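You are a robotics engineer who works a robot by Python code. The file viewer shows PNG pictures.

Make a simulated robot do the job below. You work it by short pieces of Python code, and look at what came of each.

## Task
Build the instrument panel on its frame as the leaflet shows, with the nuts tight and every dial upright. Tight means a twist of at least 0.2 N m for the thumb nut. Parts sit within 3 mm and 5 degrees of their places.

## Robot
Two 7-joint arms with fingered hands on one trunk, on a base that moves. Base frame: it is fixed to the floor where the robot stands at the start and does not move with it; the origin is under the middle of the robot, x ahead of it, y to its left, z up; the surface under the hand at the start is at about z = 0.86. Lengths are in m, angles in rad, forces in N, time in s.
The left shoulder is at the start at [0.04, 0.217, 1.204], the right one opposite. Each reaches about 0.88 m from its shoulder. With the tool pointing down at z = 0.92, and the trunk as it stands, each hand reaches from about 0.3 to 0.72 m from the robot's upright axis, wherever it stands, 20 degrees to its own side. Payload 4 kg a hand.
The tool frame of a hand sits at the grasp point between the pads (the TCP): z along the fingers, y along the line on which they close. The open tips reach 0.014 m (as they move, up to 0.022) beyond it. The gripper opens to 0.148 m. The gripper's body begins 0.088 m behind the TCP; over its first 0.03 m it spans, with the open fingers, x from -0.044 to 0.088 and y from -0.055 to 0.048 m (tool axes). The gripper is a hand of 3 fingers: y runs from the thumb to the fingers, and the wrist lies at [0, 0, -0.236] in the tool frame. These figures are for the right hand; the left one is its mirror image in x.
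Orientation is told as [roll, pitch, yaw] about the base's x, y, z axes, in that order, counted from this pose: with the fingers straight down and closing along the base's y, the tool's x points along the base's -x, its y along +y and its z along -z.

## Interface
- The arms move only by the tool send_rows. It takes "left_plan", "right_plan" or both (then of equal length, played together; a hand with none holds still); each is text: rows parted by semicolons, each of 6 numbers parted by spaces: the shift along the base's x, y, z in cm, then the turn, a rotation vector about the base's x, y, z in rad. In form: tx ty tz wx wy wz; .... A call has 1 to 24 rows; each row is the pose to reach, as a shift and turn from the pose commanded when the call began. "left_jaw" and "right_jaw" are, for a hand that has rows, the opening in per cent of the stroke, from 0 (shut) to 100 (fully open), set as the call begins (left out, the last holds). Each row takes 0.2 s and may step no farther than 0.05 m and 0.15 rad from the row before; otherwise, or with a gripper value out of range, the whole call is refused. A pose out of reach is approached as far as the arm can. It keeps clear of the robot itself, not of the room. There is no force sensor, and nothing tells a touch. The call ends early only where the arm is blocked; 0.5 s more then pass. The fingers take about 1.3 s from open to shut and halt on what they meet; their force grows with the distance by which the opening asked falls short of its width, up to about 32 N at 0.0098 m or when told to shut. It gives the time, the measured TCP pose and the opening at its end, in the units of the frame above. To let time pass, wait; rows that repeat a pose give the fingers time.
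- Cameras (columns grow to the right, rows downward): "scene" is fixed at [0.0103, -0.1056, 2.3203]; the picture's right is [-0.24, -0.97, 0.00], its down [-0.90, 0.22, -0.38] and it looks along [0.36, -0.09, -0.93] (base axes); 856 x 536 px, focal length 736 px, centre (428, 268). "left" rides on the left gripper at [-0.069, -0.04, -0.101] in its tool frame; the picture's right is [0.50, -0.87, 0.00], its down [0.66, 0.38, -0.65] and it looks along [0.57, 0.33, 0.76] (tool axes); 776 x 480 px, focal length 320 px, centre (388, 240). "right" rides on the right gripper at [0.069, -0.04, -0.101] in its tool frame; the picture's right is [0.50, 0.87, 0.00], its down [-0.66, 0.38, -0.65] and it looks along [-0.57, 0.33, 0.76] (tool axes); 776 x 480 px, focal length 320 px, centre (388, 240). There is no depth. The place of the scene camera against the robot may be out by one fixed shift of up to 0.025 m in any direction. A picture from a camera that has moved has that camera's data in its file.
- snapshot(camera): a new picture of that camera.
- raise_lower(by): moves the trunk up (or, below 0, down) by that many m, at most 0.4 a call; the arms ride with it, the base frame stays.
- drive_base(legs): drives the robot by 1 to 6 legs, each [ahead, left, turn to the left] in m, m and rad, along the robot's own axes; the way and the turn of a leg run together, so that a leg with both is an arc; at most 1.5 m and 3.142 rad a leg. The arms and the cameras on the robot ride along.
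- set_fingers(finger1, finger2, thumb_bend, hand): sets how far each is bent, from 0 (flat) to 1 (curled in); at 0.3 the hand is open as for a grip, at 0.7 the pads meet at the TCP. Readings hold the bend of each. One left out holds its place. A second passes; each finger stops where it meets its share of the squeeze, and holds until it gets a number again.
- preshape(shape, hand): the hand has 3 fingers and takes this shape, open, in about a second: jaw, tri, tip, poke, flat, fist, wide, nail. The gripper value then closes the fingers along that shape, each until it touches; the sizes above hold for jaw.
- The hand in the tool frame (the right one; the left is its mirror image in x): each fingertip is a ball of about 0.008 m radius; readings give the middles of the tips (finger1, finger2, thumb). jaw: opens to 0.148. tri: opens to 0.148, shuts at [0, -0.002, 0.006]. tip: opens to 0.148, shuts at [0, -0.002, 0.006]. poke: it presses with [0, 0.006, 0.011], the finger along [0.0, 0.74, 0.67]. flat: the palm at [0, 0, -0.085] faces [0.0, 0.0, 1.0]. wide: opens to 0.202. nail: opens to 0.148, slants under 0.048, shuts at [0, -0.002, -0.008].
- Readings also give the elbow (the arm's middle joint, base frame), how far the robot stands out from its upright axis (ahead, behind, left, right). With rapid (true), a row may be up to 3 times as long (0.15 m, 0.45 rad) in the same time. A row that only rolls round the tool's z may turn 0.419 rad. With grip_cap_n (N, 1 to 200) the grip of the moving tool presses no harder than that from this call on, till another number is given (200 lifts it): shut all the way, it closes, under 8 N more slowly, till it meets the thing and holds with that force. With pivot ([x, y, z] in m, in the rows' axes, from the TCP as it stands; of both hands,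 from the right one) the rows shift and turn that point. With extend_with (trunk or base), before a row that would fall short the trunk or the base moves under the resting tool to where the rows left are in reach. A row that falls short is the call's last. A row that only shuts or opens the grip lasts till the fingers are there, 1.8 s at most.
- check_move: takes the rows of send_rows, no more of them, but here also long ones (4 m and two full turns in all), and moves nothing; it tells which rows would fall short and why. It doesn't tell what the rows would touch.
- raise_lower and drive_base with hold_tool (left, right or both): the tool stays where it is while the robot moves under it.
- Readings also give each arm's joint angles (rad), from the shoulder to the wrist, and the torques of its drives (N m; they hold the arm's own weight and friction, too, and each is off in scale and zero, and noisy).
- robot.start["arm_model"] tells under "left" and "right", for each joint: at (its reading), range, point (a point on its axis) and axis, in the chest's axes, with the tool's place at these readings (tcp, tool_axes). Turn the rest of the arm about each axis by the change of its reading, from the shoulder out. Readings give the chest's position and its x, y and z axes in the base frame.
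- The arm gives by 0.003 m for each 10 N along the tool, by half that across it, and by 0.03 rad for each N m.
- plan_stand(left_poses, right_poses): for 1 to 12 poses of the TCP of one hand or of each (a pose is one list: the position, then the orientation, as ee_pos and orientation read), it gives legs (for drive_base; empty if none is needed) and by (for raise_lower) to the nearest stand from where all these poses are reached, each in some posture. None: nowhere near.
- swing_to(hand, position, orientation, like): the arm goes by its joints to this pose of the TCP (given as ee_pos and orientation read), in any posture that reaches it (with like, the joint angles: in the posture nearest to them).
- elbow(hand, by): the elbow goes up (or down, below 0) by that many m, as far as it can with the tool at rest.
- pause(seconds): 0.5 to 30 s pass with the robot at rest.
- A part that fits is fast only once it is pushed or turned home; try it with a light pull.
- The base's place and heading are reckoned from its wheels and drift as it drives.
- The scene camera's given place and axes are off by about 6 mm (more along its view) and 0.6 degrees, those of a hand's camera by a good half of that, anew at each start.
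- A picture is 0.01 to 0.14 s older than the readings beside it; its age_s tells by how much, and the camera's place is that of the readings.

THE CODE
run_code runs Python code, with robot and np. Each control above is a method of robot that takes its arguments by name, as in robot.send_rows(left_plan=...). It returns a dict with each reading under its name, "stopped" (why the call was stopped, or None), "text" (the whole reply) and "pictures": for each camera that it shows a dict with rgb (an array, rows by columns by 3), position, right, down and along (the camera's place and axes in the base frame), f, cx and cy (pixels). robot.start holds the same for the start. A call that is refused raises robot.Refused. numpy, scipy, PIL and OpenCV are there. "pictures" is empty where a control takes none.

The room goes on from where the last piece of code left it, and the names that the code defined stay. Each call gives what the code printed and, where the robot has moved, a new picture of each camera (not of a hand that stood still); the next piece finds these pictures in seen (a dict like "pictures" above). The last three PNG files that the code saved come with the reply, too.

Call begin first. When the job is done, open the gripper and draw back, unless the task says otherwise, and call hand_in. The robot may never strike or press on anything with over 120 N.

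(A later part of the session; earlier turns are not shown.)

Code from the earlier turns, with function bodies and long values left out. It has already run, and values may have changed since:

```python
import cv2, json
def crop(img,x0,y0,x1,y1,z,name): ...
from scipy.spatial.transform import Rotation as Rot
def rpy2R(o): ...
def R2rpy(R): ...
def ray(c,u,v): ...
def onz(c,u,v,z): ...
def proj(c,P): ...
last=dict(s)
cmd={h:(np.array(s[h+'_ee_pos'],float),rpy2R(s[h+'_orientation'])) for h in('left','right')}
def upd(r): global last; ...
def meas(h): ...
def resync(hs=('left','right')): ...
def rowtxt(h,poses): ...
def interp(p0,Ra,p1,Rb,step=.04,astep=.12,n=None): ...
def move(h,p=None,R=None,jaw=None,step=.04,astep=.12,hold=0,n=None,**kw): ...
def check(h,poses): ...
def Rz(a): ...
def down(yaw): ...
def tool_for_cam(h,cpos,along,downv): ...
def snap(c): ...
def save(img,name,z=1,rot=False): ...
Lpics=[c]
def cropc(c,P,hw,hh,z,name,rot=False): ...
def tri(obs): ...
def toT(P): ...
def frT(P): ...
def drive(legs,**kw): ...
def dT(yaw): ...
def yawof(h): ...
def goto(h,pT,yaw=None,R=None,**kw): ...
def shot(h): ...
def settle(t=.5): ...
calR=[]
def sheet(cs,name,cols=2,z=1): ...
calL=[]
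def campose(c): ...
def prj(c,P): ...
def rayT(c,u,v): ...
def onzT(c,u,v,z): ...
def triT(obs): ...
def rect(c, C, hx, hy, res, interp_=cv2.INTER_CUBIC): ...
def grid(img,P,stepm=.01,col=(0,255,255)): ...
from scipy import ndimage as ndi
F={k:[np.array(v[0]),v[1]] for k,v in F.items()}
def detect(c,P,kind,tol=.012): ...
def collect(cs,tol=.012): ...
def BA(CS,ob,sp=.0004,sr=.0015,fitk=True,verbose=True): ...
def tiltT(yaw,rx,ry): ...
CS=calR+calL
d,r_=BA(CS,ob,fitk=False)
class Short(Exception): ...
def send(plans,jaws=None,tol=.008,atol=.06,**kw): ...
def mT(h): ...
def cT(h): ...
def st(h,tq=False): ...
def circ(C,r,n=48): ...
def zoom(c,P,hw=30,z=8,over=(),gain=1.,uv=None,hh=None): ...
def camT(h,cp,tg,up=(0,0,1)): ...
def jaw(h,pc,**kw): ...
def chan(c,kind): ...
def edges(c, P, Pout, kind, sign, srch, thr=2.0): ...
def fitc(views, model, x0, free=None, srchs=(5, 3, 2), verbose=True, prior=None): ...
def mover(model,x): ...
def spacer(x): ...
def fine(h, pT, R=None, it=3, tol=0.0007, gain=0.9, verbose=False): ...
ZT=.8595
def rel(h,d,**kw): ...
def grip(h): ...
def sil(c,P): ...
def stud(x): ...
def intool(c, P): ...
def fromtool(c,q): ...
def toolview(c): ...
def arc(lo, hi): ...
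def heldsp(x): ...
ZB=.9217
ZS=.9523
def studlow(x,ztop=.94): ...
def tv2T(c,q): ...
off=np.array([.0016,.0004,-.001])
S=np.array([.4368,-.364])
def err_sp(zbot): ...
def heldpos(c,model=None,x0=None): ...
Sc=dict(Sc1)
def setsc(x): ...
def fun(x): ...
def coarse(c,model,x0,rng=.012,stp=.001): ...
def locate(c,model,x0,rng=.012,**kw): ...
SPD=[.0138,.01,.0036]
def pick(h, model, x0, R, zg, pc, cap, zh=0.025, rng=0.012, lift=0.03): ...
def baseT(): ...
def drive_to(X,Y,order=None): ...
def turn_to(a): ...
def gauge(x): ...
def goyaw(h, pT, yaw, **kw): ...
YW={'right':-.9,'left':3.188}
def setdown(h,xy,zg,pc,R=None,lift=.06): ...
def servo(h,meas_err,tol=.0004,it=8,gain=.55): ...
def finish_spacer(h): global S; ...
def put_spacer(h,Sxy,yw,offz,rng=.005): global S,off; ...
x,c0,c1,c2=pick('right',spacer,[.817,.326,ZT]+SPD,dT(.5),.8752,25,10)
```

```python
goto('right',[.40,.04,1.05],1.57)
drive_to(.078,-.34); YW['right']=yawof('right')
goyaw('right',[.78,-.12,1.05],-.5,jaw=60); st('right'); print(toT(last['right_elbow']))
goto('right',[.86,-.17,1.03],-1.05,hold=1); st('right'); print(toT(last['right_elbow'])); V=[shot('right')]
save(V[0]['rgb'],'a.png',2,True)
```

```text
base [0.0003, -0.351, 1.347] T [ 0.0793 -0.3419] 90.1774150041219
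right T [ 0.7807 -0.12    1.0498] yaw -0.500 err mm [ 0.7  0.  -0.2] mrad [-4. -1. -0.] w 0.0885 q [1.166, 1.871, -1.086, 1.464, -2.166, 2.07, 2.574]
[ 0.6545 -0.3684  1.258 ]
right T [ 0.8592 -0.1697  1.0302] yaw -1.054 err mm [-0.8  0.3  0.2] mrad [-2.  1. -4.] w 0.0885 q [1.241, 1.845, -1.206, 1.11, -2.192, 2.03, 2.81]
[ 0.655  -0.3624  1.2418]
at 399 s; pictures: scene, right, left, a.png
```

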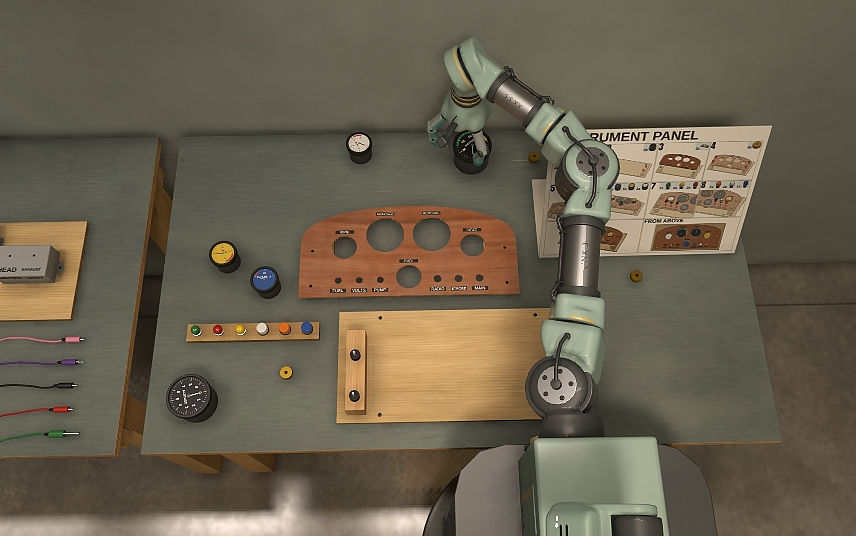

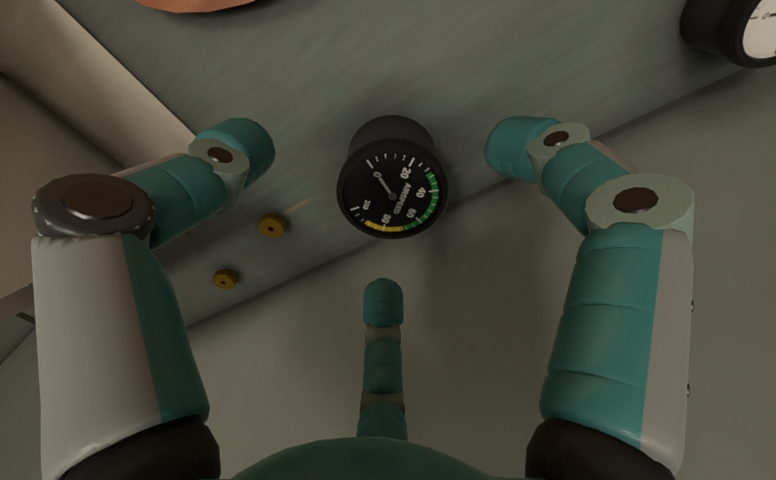

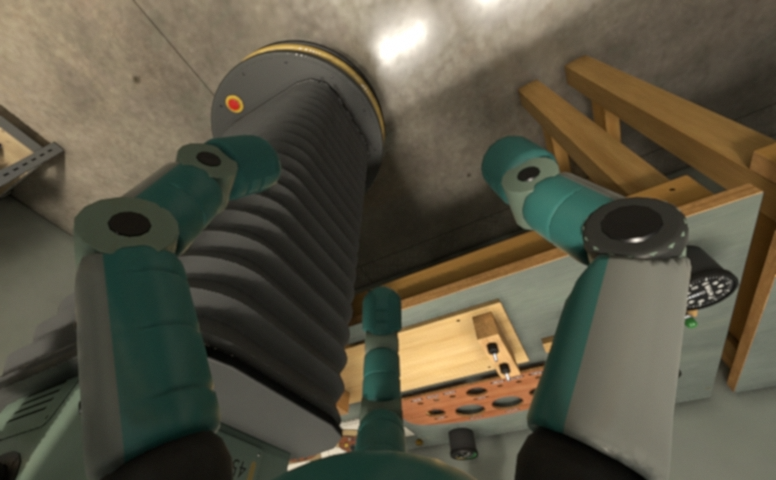

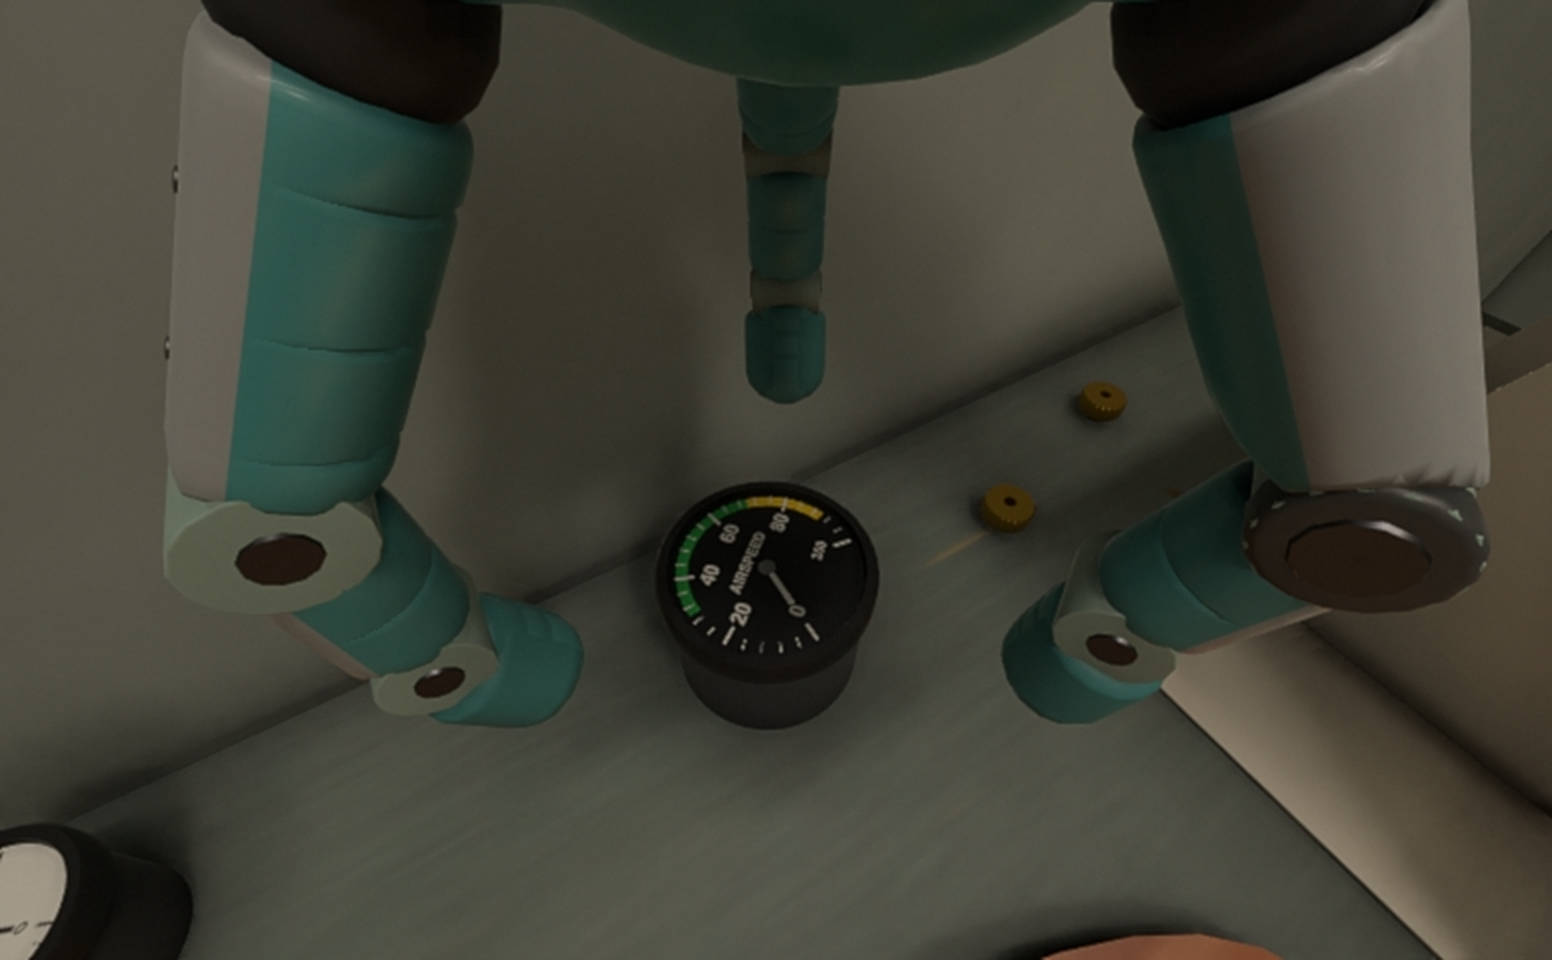

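```python
c=V[0]
def nut(x): # x,y,z0,h,r,rh
    return [([x[0],x[1],x[2]+x[3]],x[4],'rb',-1,arc(-1.1,-.05)),([x[0],x[1],x[2]],x[4],'rb',-1,arc(.15,1.1)),([x[0],x[1],x[2]+x[3]],x[5],'lin',1,'all')]
n2=onzT(c,271,229,.8705); n4=onzT(c,223.3,283,.8705); print(n2,n4)
print('hub',triT([(c,392.3,196),(Sc,472.3,146.5)]))
print('leaflet TL',triT([(Sc,550.7,130),(calR[0],347,436)][:1]+[(Lpics[0],776-0,0)][:0]+[(Sc,550.7,130)]) if 0 else '')
for z in(1.11,1.12,1.13):
    a=onzT(Sc,551,130,z);b=onzT(Sc,772,126,z); bl=onzT(Sc,539,257,.861); br=onzT(Sc,735,253,.861)
    print(z,a,b,np.linalg.norm(a-b),np.linalg.norm(a-bl),np.linalg.norm(bl-br))
print(bl,br,'plate back',onzT(Sc,532,180,.861))
sheet([zoom(c,n2,25,10,gain=1.7),zoom(c,n4,25,10,gain=1.7)],'a.png')
```

```text
[ 0.9149 -0.3407  0.8705] [ 0.9483 -0.4512  0.8705]
hub (array([ 0.9292, -0.2039,  0.8893]), array([[-1.1802, -3.711 ],
       [ 0.1928, -1.523 ]]))
leaflet TL 
1.11 [ 0.8237 -0.3392  1.11  ] [ 0.8251 -0.7643  1.11  ] 0.4251147510626306 0.29540835639179247 0.42246366864150714
1.12 [ 0.8172 -0.3372  1.12  ] [ 0.8186 -0.7588  1.12  ] 0.42159973690584635 0.30057526438455023 0.42246366864150714
1.13 [ 0.8108 -0.3352  1.13  ] [ 0.8122 -0.7532  1.13  ] 0.418084722749062 0.30612999146066205 0.42246366864150714
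[ 0.6647 -0.3384  0.861 ] [ 0.6669 -0.7609  0.861 ] plate back [ 0.853  -0.3363  0.861 ]
at 399 s; pictures: a.png
```

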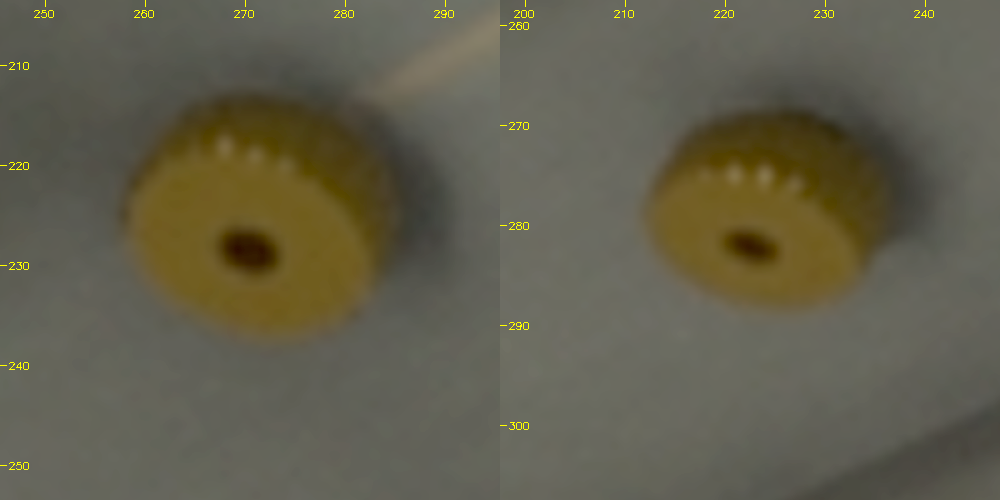

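```python
goto('right',[.78,-.12,1.06],-.5); goyaw('right',[.42,.08,1.08],1.57)
drive_to(-.02,-.05); turn_to(0.); drive_to(.022,.04)
YW={h:yawof(h) for h in('left','right')}; st('right'); st('left')
for uv in [(310,450),(400,450)]: print(onzT(snap('scene'),*uv,1.075))
```

```text
base [-0.0347, -0.0441, 1.354] T [-0.0239 -0.0508] 90.57848546071348
base [-0.0318, -0.0428, -0.23] T [-0.0214 -0.0489] -0.178029288008934
base [0.0295, 0.0339, -0.23] T [0.0211 0.0397] -0.178029288008934
right T [ 0.4378 -0.3065  1.0816] yaw -0.013 err mm [0. 0. 0.] mrad [0. 0. 0.] w 0.0885 q [1.628, 1.103, -1.255, 1.977, -2.339, 2.438, 1.55]
left T [0.4441 0.2234 1.1327] yaw 1.597 err mm [0. 0. 0.] mrad [0. 0. 0.] w 0.0881 q [2.005, 0.73, -1.607, 1.955, -1.88, 2.079, 0.565]
[0.2326 0.1021 1.075 ]
[ 0.2303 -0.0473  1.075 ]
at 414 s; pictures: scene, right, left
```

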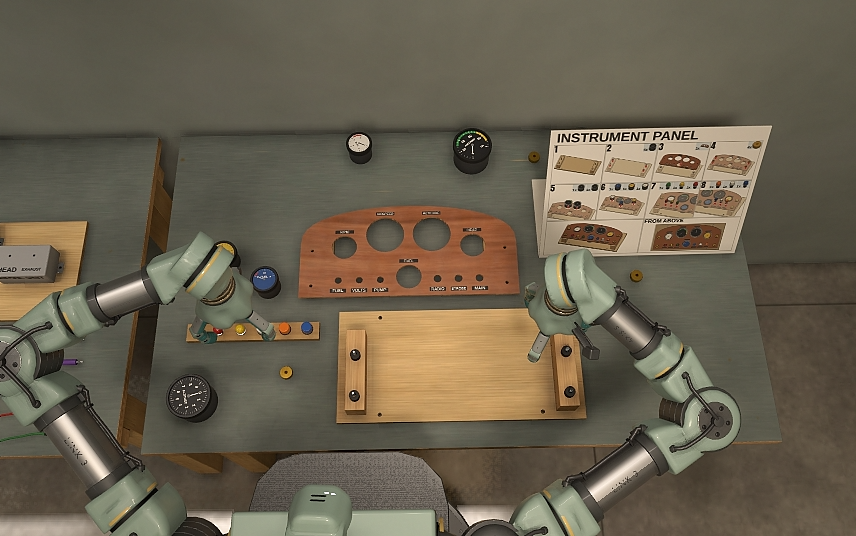

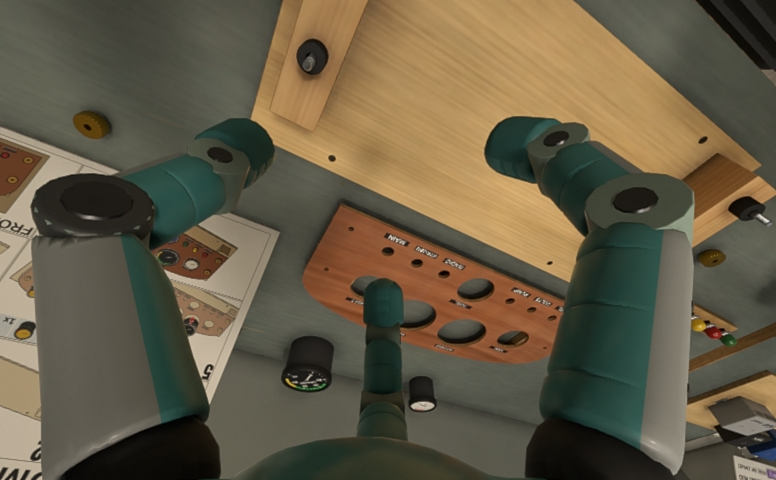

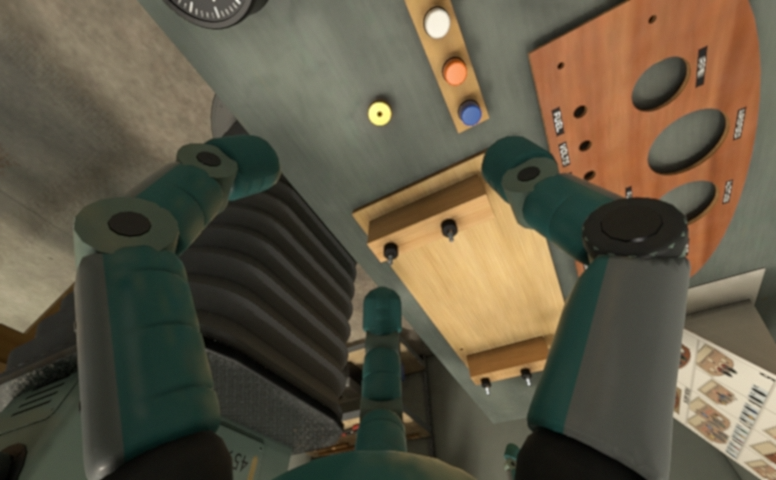

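```python
CS2=[]
for i,c in enumerate(CS):
    e=dict(c); e['tcp']=(c['tcp'][0]+d[i,:3],Rot.from_rotvec(d[i,3:]).as_matrix()@c['tcp'][1]); CS2.append(e)
print(d.shape,len(CS))
def fmask(c):
    f=c['rgb'].astype(int); m=((f[...,1]-f[...,0]>12)&(f[...,2]-f[...,0]>6))
    return ndi.binary_dilation(ndi.binary_opening(m,iterations=1),iterations=3)
FM={}
for h,cs in(('right',calR),('left',calL)):
    sd=np.std([c['rgb'].astype(float)/c['rgb'].mean() for c in cs],0).mean(2); FM[h]=sd
polyR=[np.array([(88,80),(150,62),(196,95),(172,200),(228,480),(35,480),(35,190)]),np.array([(562,90),(620,62),(672,95),(712,190),(700,480),(518,480),(585,200)]),np.array([(357,305),(408,305),(412,430),(560,480),(215,480),(355,430)])]
polyL=[np.array([(98,105),(150,85),(202,115),(186,230),(238,480),(62,480),(58,215)]),np.array([(556,110),(610,85),(660,115),(692,225),(680,480),(510,480),(572,220)]),np.array([(357,313),(408,313),(412,440),(520,480),(250,480),(355,440)])]
for h,pl in(('right',polyR),('left',polyL)):
    m=np.zeros((480,776),np.uint8); cv2.fillPoly(m,[p.astype(np.int32) for p in pl],1); FM[h]=m>0
for c in CS2: c['fm']=FM[c['hand']]
ZP=.8811
def hole(x): return [([x[0],x[1],x[2]],x[3],'rg',1,arc(.0,1.1))]
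def good(P,maxd=.33): 
    o=[]
    for c in CS2:
        u,v=prj(c,P); cp,Rc,_=campose(c)
        if ((P-cp)@Rc)[2]>.05 and 10<u<766 and 10<v<470 and not c['fm'][int(v),int(u)] and np.linalg.norm(cp-P)<maxd: o.append(c)
    return o
H={}
for k,(X,Y,r) in {'air':(.716,-.008,.039),'alt':(.716,-.108,.039),'fuel':(.6165,-.058,.026),'rpm':(.687,.079,.026),'heat':(.688,-.195,.026),
 'l1':(.61,.0896,.008),'l2':(.61,.0453,.008),'l3':(.61,.0012,.008),'k1':(.611,-.1186,.008),'k2':(.611,-.1625,.008),'k3':(.611,-.2065,.008),
 'FR':(.601,-.263,.0035),'BR':(.681,-.263,.0035),'FL':(.599,.147,.0035),'BL':(.679,.147,.0035)}.items():
    vs=good(np.array([X,Y,ZP]),.36); print(k,len(vs),end=' ')
    if len(vs)>1: H[k]=fitc(vs,hole,[X,Y,ZP,r],free=[0,1,3],srchs=(4,3,2))
c=CS2[4]
sheet([zoom(CS2[i],H[k][:3],hw,z,[circ(H[k][:3],H[k][3],24),circ(H[k][:3]-[0,0,.005],H[k][3],24)],gain=1.4) for i,k,hw,z in((4,'fuel',50,5),(4,'k3',25,10),(2,'FR',25,10),(2,'alt',50,5))],'a.png',2)
```

```text
(27, 6) 27
air 6 fit [ 0.7142 -0.0082  0.8811  0.0397] n 123 med 0.24 in 0.81
alt 14 fit [ 0.7149 -0.1079  0.8811  0.04  ] n 344 med 0.29 in 0.80
fuel 15 fit [ 0.617  -0.0586  0.8811  0.0258] n 371 med 0.40 in 0.77
rpm 4 fit [0.6856 0.0781 0.8811 0.0247] n 61 med 0.25 in 0.82
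heat 17 fit [ 0.6872 -0.1952  0.8811  0.0259] n 408 med 0.31 in 0.78
l1 6 fit [0.6109 0.091  0.8811 0.0054] n 155 med 0.39 in 0.59
l2 11 fit [0.6104 0.0464 0.8811 0.0053] n 295 med 0.80 in 0.46
l3 13 fit [0.6104 0.0016 0.8811 0.0048] n 367 med 0.97 in 0.41
k1 23 fit [ 0.6112 -0.1184  0.8811  0.0065] n 652 med 0.50 in 0.67
k2 21 fit [ 0.6115 -0.1627  0.8811  0.0067] n 596 med 0.59 in 0.56
k3 13 fit [ 0.6109 -0.2067  0.8811  0.0064] n 337 med 0.53 in 0.58
FR 13 fit [ 0.6011 -0.2634  0.8811  0.0018] n 344 med 0.74 in 0.48
BR 11 fit [ 0.682  -0.263   0.8811  0.0018] n 249 med 0.61 in 0.54
FL 0 BL 0
at 414 s; pictures: a.png
```

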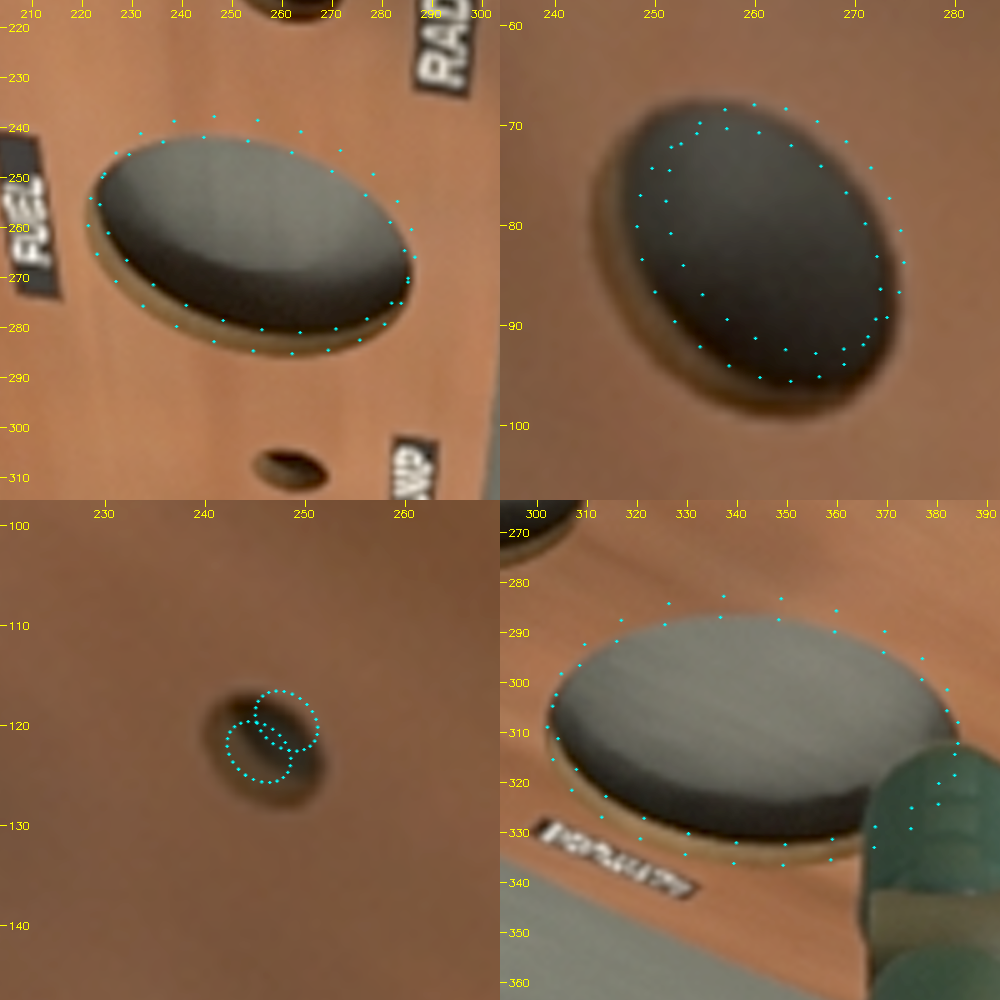

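```python
def hole(x): return [([x[0],x[1],x[2]],x[3],'lin',1,arc(.0,1.1)),([x[0],x[1],x[2]-x[4]],x[3],'lin',1,arc(-1.1,-.6))]
def holeN(x): return [([x[0],x[1],x[2]],x[3],'rgb',0,arc(-.1,1.1))]
for k in list(H):
    x0=H[k].copy(); x0[3]={'l':.008,'k':.008,'F':.0035,'B':.0035}.get(k[0],x0[3]); vs=good(x0[:3],.30); print(k,len(vs),end=' ')
    if len(vs)>1: H[k]=fitc(vs,holeN,x0[:4],free=[0,1,3],srchs=(2,1.5,1.5))
x=fitc(good(H['fuel'][:3],.3),hole,list(H['fuel'])+[.005],free=[2,4],srchs=(2,2))
```

```text
air 4 fit [ 0.7145 -0.008   0.8811  0.0403] n 84 med 0.14 in 1.00
alt 10 fit [ 0.715  -0.1079  0.8811  0.0404] n 258 med 0.13 in 0.99
fuel 12 fit [ 0.6168 -0.0584  0.8811  0.0264] n 310 med 0.13 in 0.99
rpm 1 heat 11 fit [ 0.6872 -0.1949  0.8811  0.0264] n 259 med 0.16 in 0.93
l1 1 l2 5 fit [0.6104 0.0456 0.8811 0.007 ] n 149 med 0.20 in 0.99
l3 6 fit [0.6105 0.0014 0.8811 0.0068] n 184 med 0.17 in 0.93
k1 21 fit [ 0.6111 -0.1185  0.8811  0.0079] n 631 med 0.19 in 0.99
k2 18 fit [ 0.6113 -0.1625  0.8811  0.0079] n 540 med 0.29 in 0.95
k3 9 fit [ 0.6113 -0.2063  0.8811  0.0079] n 277 med 0.27 in 0.94
FR 7 fit [ 0.6008 -0.2632  0.8811  0.0032] n 223 med 0.28 in 0.90
BR 4 fit [ 0.681  -0.263   0.8811  0.0034] n 126 med 0.15 in 1.00
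fit [ 0.6168 -0.0584  0.8812  0.0264  0.0049] n 529 med 0.14 in 0.92
at 414 s; pictures: none, as the robot has not moved
```

```python
def studtop(x): # x,y,ztop,zlow
    m=[([x[0],x[1],x[2]-.0007],.00285,'rgb',0,'far')]
    for z in np.linspace(x[3]+.002,x[2]-.002,8): m.append(([x[0],x[1],z],.00285,'rgb',0,sil))
    return m
def onstud(x): return spacer([x[0],x[1],ZB]+SPD)[:2]
goto('left',[.42,.36,1.13],1.6)
SV={'R':[],'L':[]}
for side,Y in(('R',-.364),('L',.046)):
    for yw,dx,dy in ([(0.9,0,-.01),(1.2,.0,0.01),(3.0,0.,-.01),(4.0,0,0.),(-.3,0.02,0)] if side=='R' else [(0.0,.02,0),(.9,0,0),(1.3,0,.0),(2.6,0.0,-.01),(3.6,0,0)]):
        goyaw('right',[.396+dx,Y+dy,1.0],yw,jaw=100,hold=2); c=shot('right'); c['fm']=FM['right']; SV[side].append(c)
    st('right')
sheet(SV['R'][:4],'a.png'); sheet(SV['L'][:4],'b.png')
```

```text
right T [ 0.4154 -0.3626  0.9995] yaw -0.303 err mm [-0.6  1.4 -0.5] mrad [ 1.  4. -3.] w 0.1471 q [1.243, 1.276, -1.08, 2.018, -2.358, 2.206, 1.808]
right T [0.3958 0.0463 0.9986] yaw -2.686 err mm [-0.2  0.3 -1.4] mrad [-4.  1. -3.] w 0.1471 q [1.799, 0.22, -1.738, 2.014, -1.911, 1.642, -0.761]
at 445 s; pictures: scene, right, left, a.png, b.png
```

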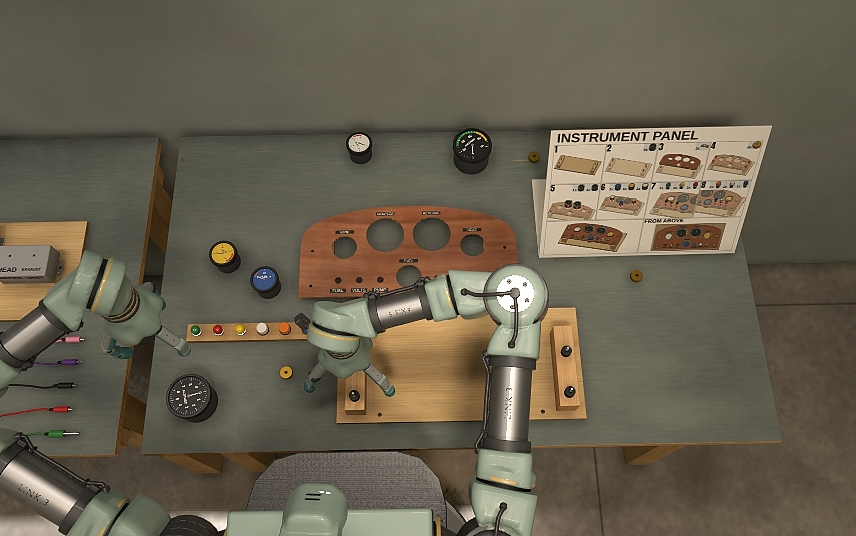

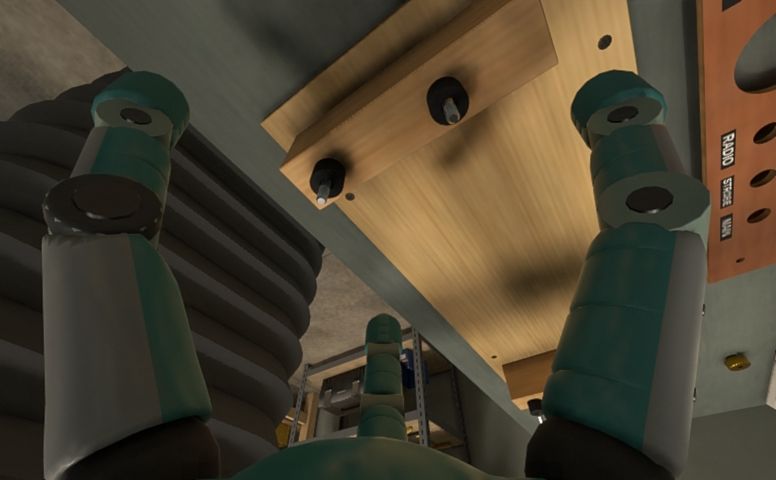

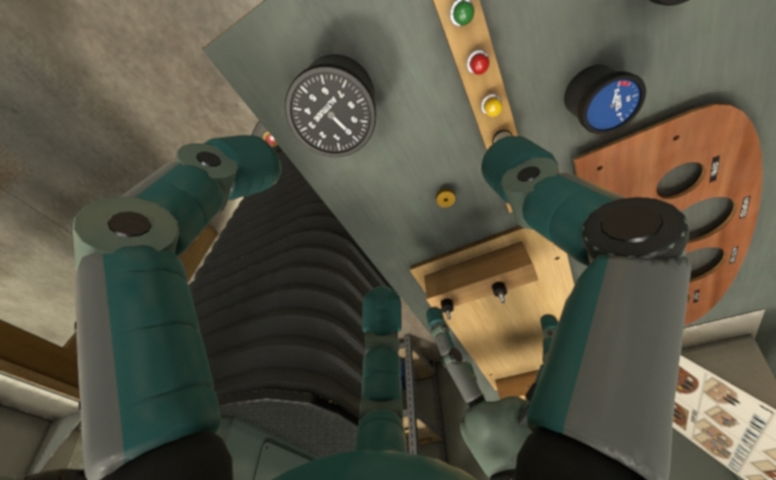

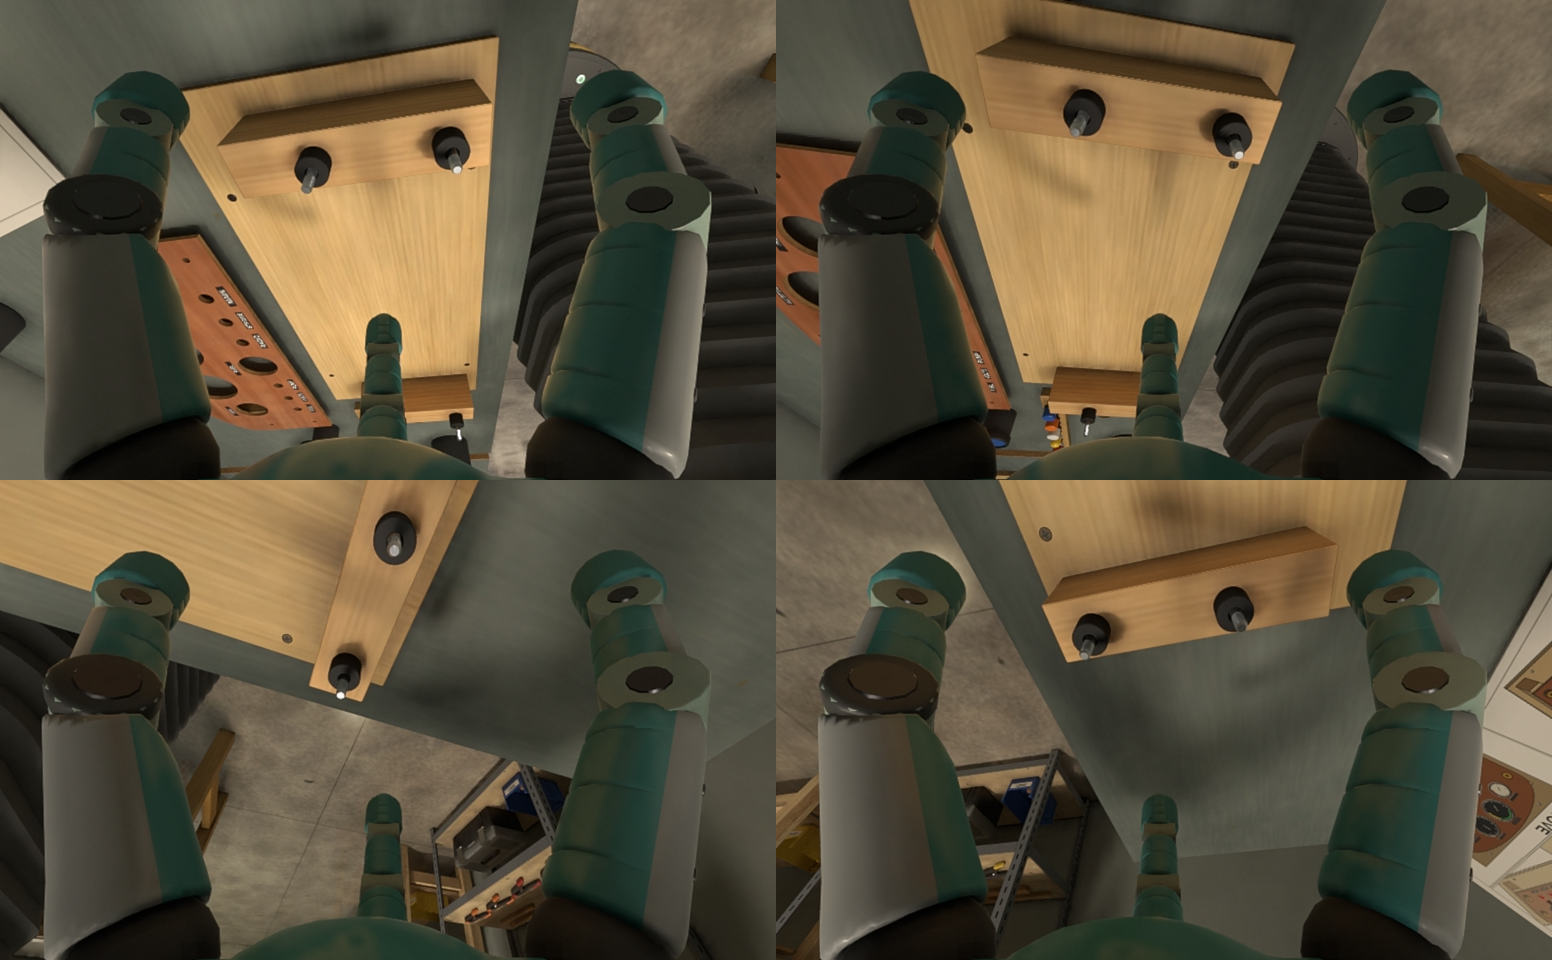

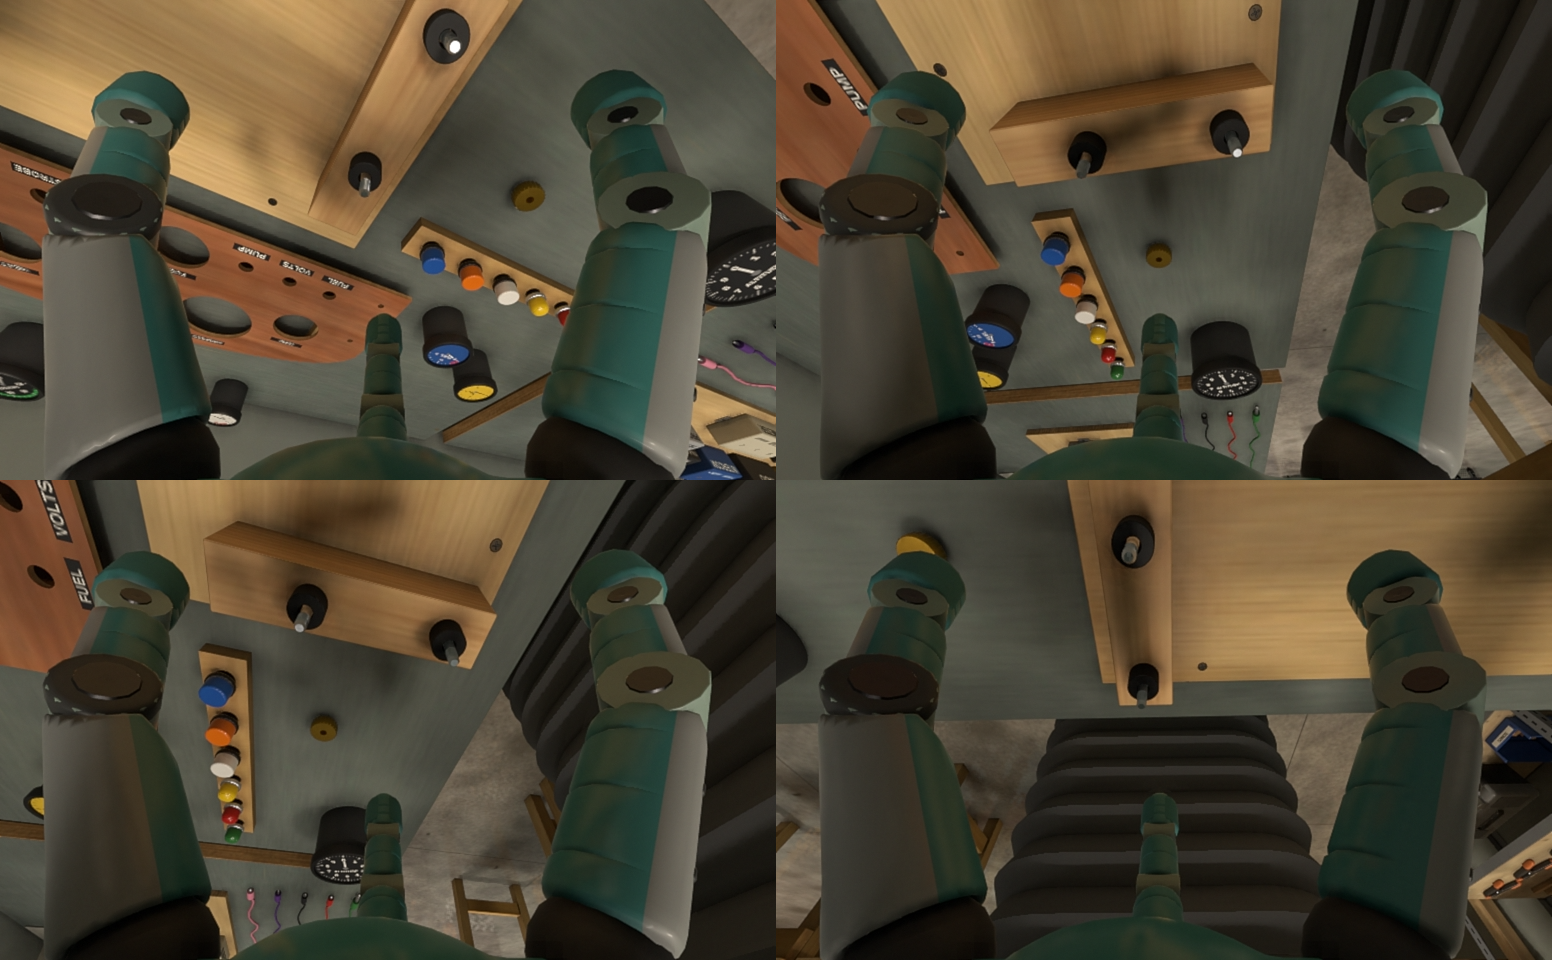

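```python
ST={}; Z=[]
for k,side,X,Y in(('FR','R',.356,-.364),('BR','R',.436,-.364),('FL','L',.356,.046),('BL','L',.436,.046)):
    xs_=[];sp_=[]
    for c in SV[side]:
        xo=locate(c,onstud,[X,Y],.012,verbose=False); sp_.append(xo)
        x=fitc([c],studtop,[xo[0],xo[1],ZS,ZB+.0138],free=[0,1],srchs=(2.5,1.5,1.5),verbose=False); xs_.append(x[:2])
        if len(xs_)<=5: Z.append(zoom(c,[x[0],x[1],.94],28,5,mover(studtop,x)[:1]+mover(onstud,xo),gain=1.5))
    xs_=np.array(xs_); ST[k]=np.median(xs_,0)*.5+xs_.mean(0)*.5
    print(k,ST[k],'sd',xs_.std(0)*1e3,'spacer',np.mean(sp_,0),np.std(sp_,0)*1e3)
sheet(Z,'a.png',5)
def fit2d(A,B):
    A=np.array(A);B=np.array(B); a=A-A.mean(0);b=B-B.mean(0); th=np.arctan2((a[:,0]*b[:,1]-a[:,1]*b[:,0]).sum(),(a*b).sum())
    Rm=Rz(th)[:2,:2]; t=B.mean(0)-Rm@A.mean(0); return t,th,(A@Rm.T+t-B)
PH={'FR':(0,-.205),'BR':(.08,-.205),'FL':(0,.205),'BL':(.08,.205)}
tF,thF,res=fit2d([PH[k] for k in PH],[ST[k] for k in PH]); print(tF,thF,res*1e3)
```

```text
FR [ 0.3566 -0.3626] sd [0.3323 0.9722] spacer [ 0.3565 -0.3627] [0.2612 0.9762]
BR [ 0.4375 -0.3621] sd [0.2204 0.9444] spacer [ 0.4372 -0.3629] [0.3244 1.0277]
FL [0.356  0.0475] sd [0.3265 0.5697] spacer [0.3561 0.0473] [0.3587 0.7763]
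BL [0.4362 0.0478] sd [0.4177 0.8029] spacer [0.4366 0.0472] [0.4894 0.6957]
[ 0.3566 -0.1574] 0.0023826453332096106 [[ 0.515   0.1983]
 [-0.4661 -0.1784]
 [ 0.0869  0.0543]
 [-0.1359 -0.0742]]
at 445 s; pictures: a.png
```

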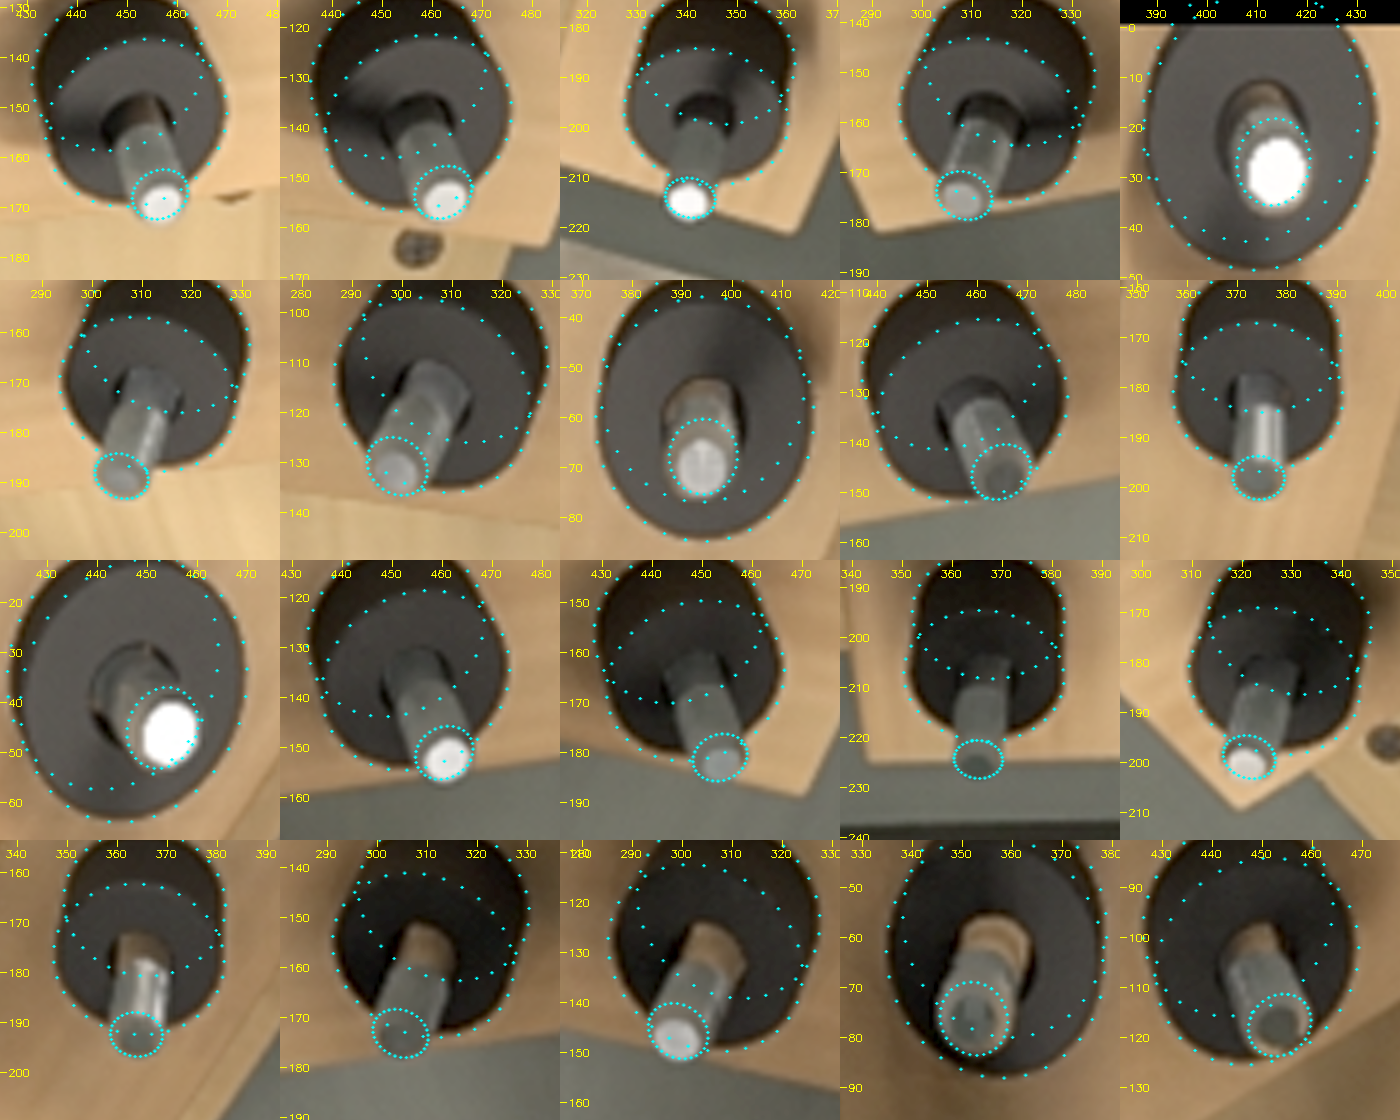

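```python
for k,side in(('FR','R'),('BR','R'),('FL','L'),('BL','L')):
    o=[]
    for c in SV[side]:
        xo=locate(c,onstud,ST[k],.004,verbose=False); x=fitc([c],studtop,[xo[0],xo[1],ZS,ZB+.0138],free=[0,1],srchs=(2.5,1.5,1.5),verbose=False); o.append((c,*prj(c,x[:3])))
    P,e=triT(o); print(k,P,np.round(e.ravel(),1)); ST[k]=P[:2]
tF,thF,res=fit2d([PH[k] for k in PH],[ST[k] for k in PH]); print(tF,thF,res*1e3)
# panel model in its own frame (a forward, b left, top face z=0)
t0,th0,res=fit2d([(0,-.205),(.08,-.205),(.0168,0),(.1147,.05),(.1147,-.05),(.0867,-.137),(.0108,-.06),(.0108,-.104),(.0108,-.148),(.0108,.06),(.0108,.104)],[H[k][:2] for k in('FR','BR','fuel','air','alt','heat','k1','k2','k3','l3','l2')]); print(t0,th0,np.round(res*1e3,2).T)
PM={'fuel':(.0168,0,.0264),'air':(.1147,.05,.0404),'alt':(.1147,-.05,.0404),'heat':(.0867,-.137,.0264),'rpm':(.0867,.137,.0264),
 'k1':(.0108,-.06,.0079),'k2':(.0108,-.104,.0079),'k3':(.0108,-.148,.0079),'l3':(.0108,.06,.007),'l2':(.0108,.104,.007),'l1':(.0108,.148,.007)}
for k in PH: PM[k]=(*PH[k],.0034)
PL={k:Rz(-th0)@(F[k][0]-[t0[0],t0[1],ZP]) for k in F if k[0]!='s'}; print({k:np.round(v,4) for k,v in PL.items()})
def panel(x,keys=None):
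    Rm=Rot.from_rotvec([x[3],x[4],0]).as_matrix()@Rz(x[5]); o=[]
    for k in keys or PM:
        a,b,r=PM[k]; o.append((np.array(x[:3])+Rm@[a,b,0],r,'rgb',0,arc(-.1,1.1),Rm))
    return o
goyaw('right',[.50,-.06,1.02],np.radians(30)); goto('right',[.66,-.057,.94],np.radians(30),jaw=57,hold=2); st('right')
c=shot('right')
save(zoom(c,None,388,2,mover(panel,[t0[0]+.001,t0[1]+.002,ZP,0,0,th0]),uv=(388,240),hh=240),'a.png')
```

```text
FR [ 0.357  -0.3629  0.9539] [-0.   0.9  1.1 -0.8  0.9  0.5 -0.7 -1.5 -0.6  1.8]
BR [ 0.4372 -0.3623  0.9538] [-0.4  0.5  0.7 -1.   0.8  1.8  0.3 -1.7  0.   0.7]
FL [0.3561 0.0473 0.9529] [-1.  -1.   0.1 -0.7 -1.1  1.1  0.3  0.8 -0.2 -0.8]
BL [0.436  0.0475 0.9534] [-1.4 -0.5  0.5 -0.3 -0.9  1.6  1.1  1.2  0.1 -1.7]
[ 0.3566 -0.1577] 0.002571993447536046 [[ 0.1177  0.1838]
 [-0.0917 -0.166 ]
 [-0.0625 -0.0505]
 [ 0.0366  0.0327]]
[ 0.6    -0.0584] 0.004281343204207908 [[ 0.07 -0.08  0.02 -0.03 -0.11  0.07 -0.01 -0.06  0.12  0.05 -0.03]
 [-0.23 -0.1   0.04  0.05 -0.05 -0.13  0.09  0.12 -0.05  0.21  0.04]]
{'MAIN': array([-0.0121, -0.148 ,  0.0003]), 'STR': array([-0.0121, -0.104 ,  0.0002]), 'RAD': array([-0.0122, -0.0601,  0.0003]), 'PUMP': array([-0.0123,  0.0597,  0.0004]), 'VOL': array([-0.0123,  0.1038,  0.0004]), 'FU': array([-0.0122,  0.1481,  0.0003]), 'FUEL': array([ 0.0523, -0.0001,  0.0004]), 'HEAT': array([ 0.1223, -0.137 ,  0.0004]), 'RPM': array([0.1223, 0.1371, 0.0004]), 'ALT': array([ 0.1645, -0.05  ,  0.0002]), 'AIR': array([0.164 , 0.0495, 0.0007])}
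right T [ 0.6588 -0.0585  0.9392] yaw 0.523 err mm [-1.2 -1.5 -0.8] mrad [ 3.  1. -1.] w 0.0835 q [1.494, 0.188, -1.548, 0.89, -2.217, 1.845, 1.164]
at 454 s; pictures: scene, right, a.png
```

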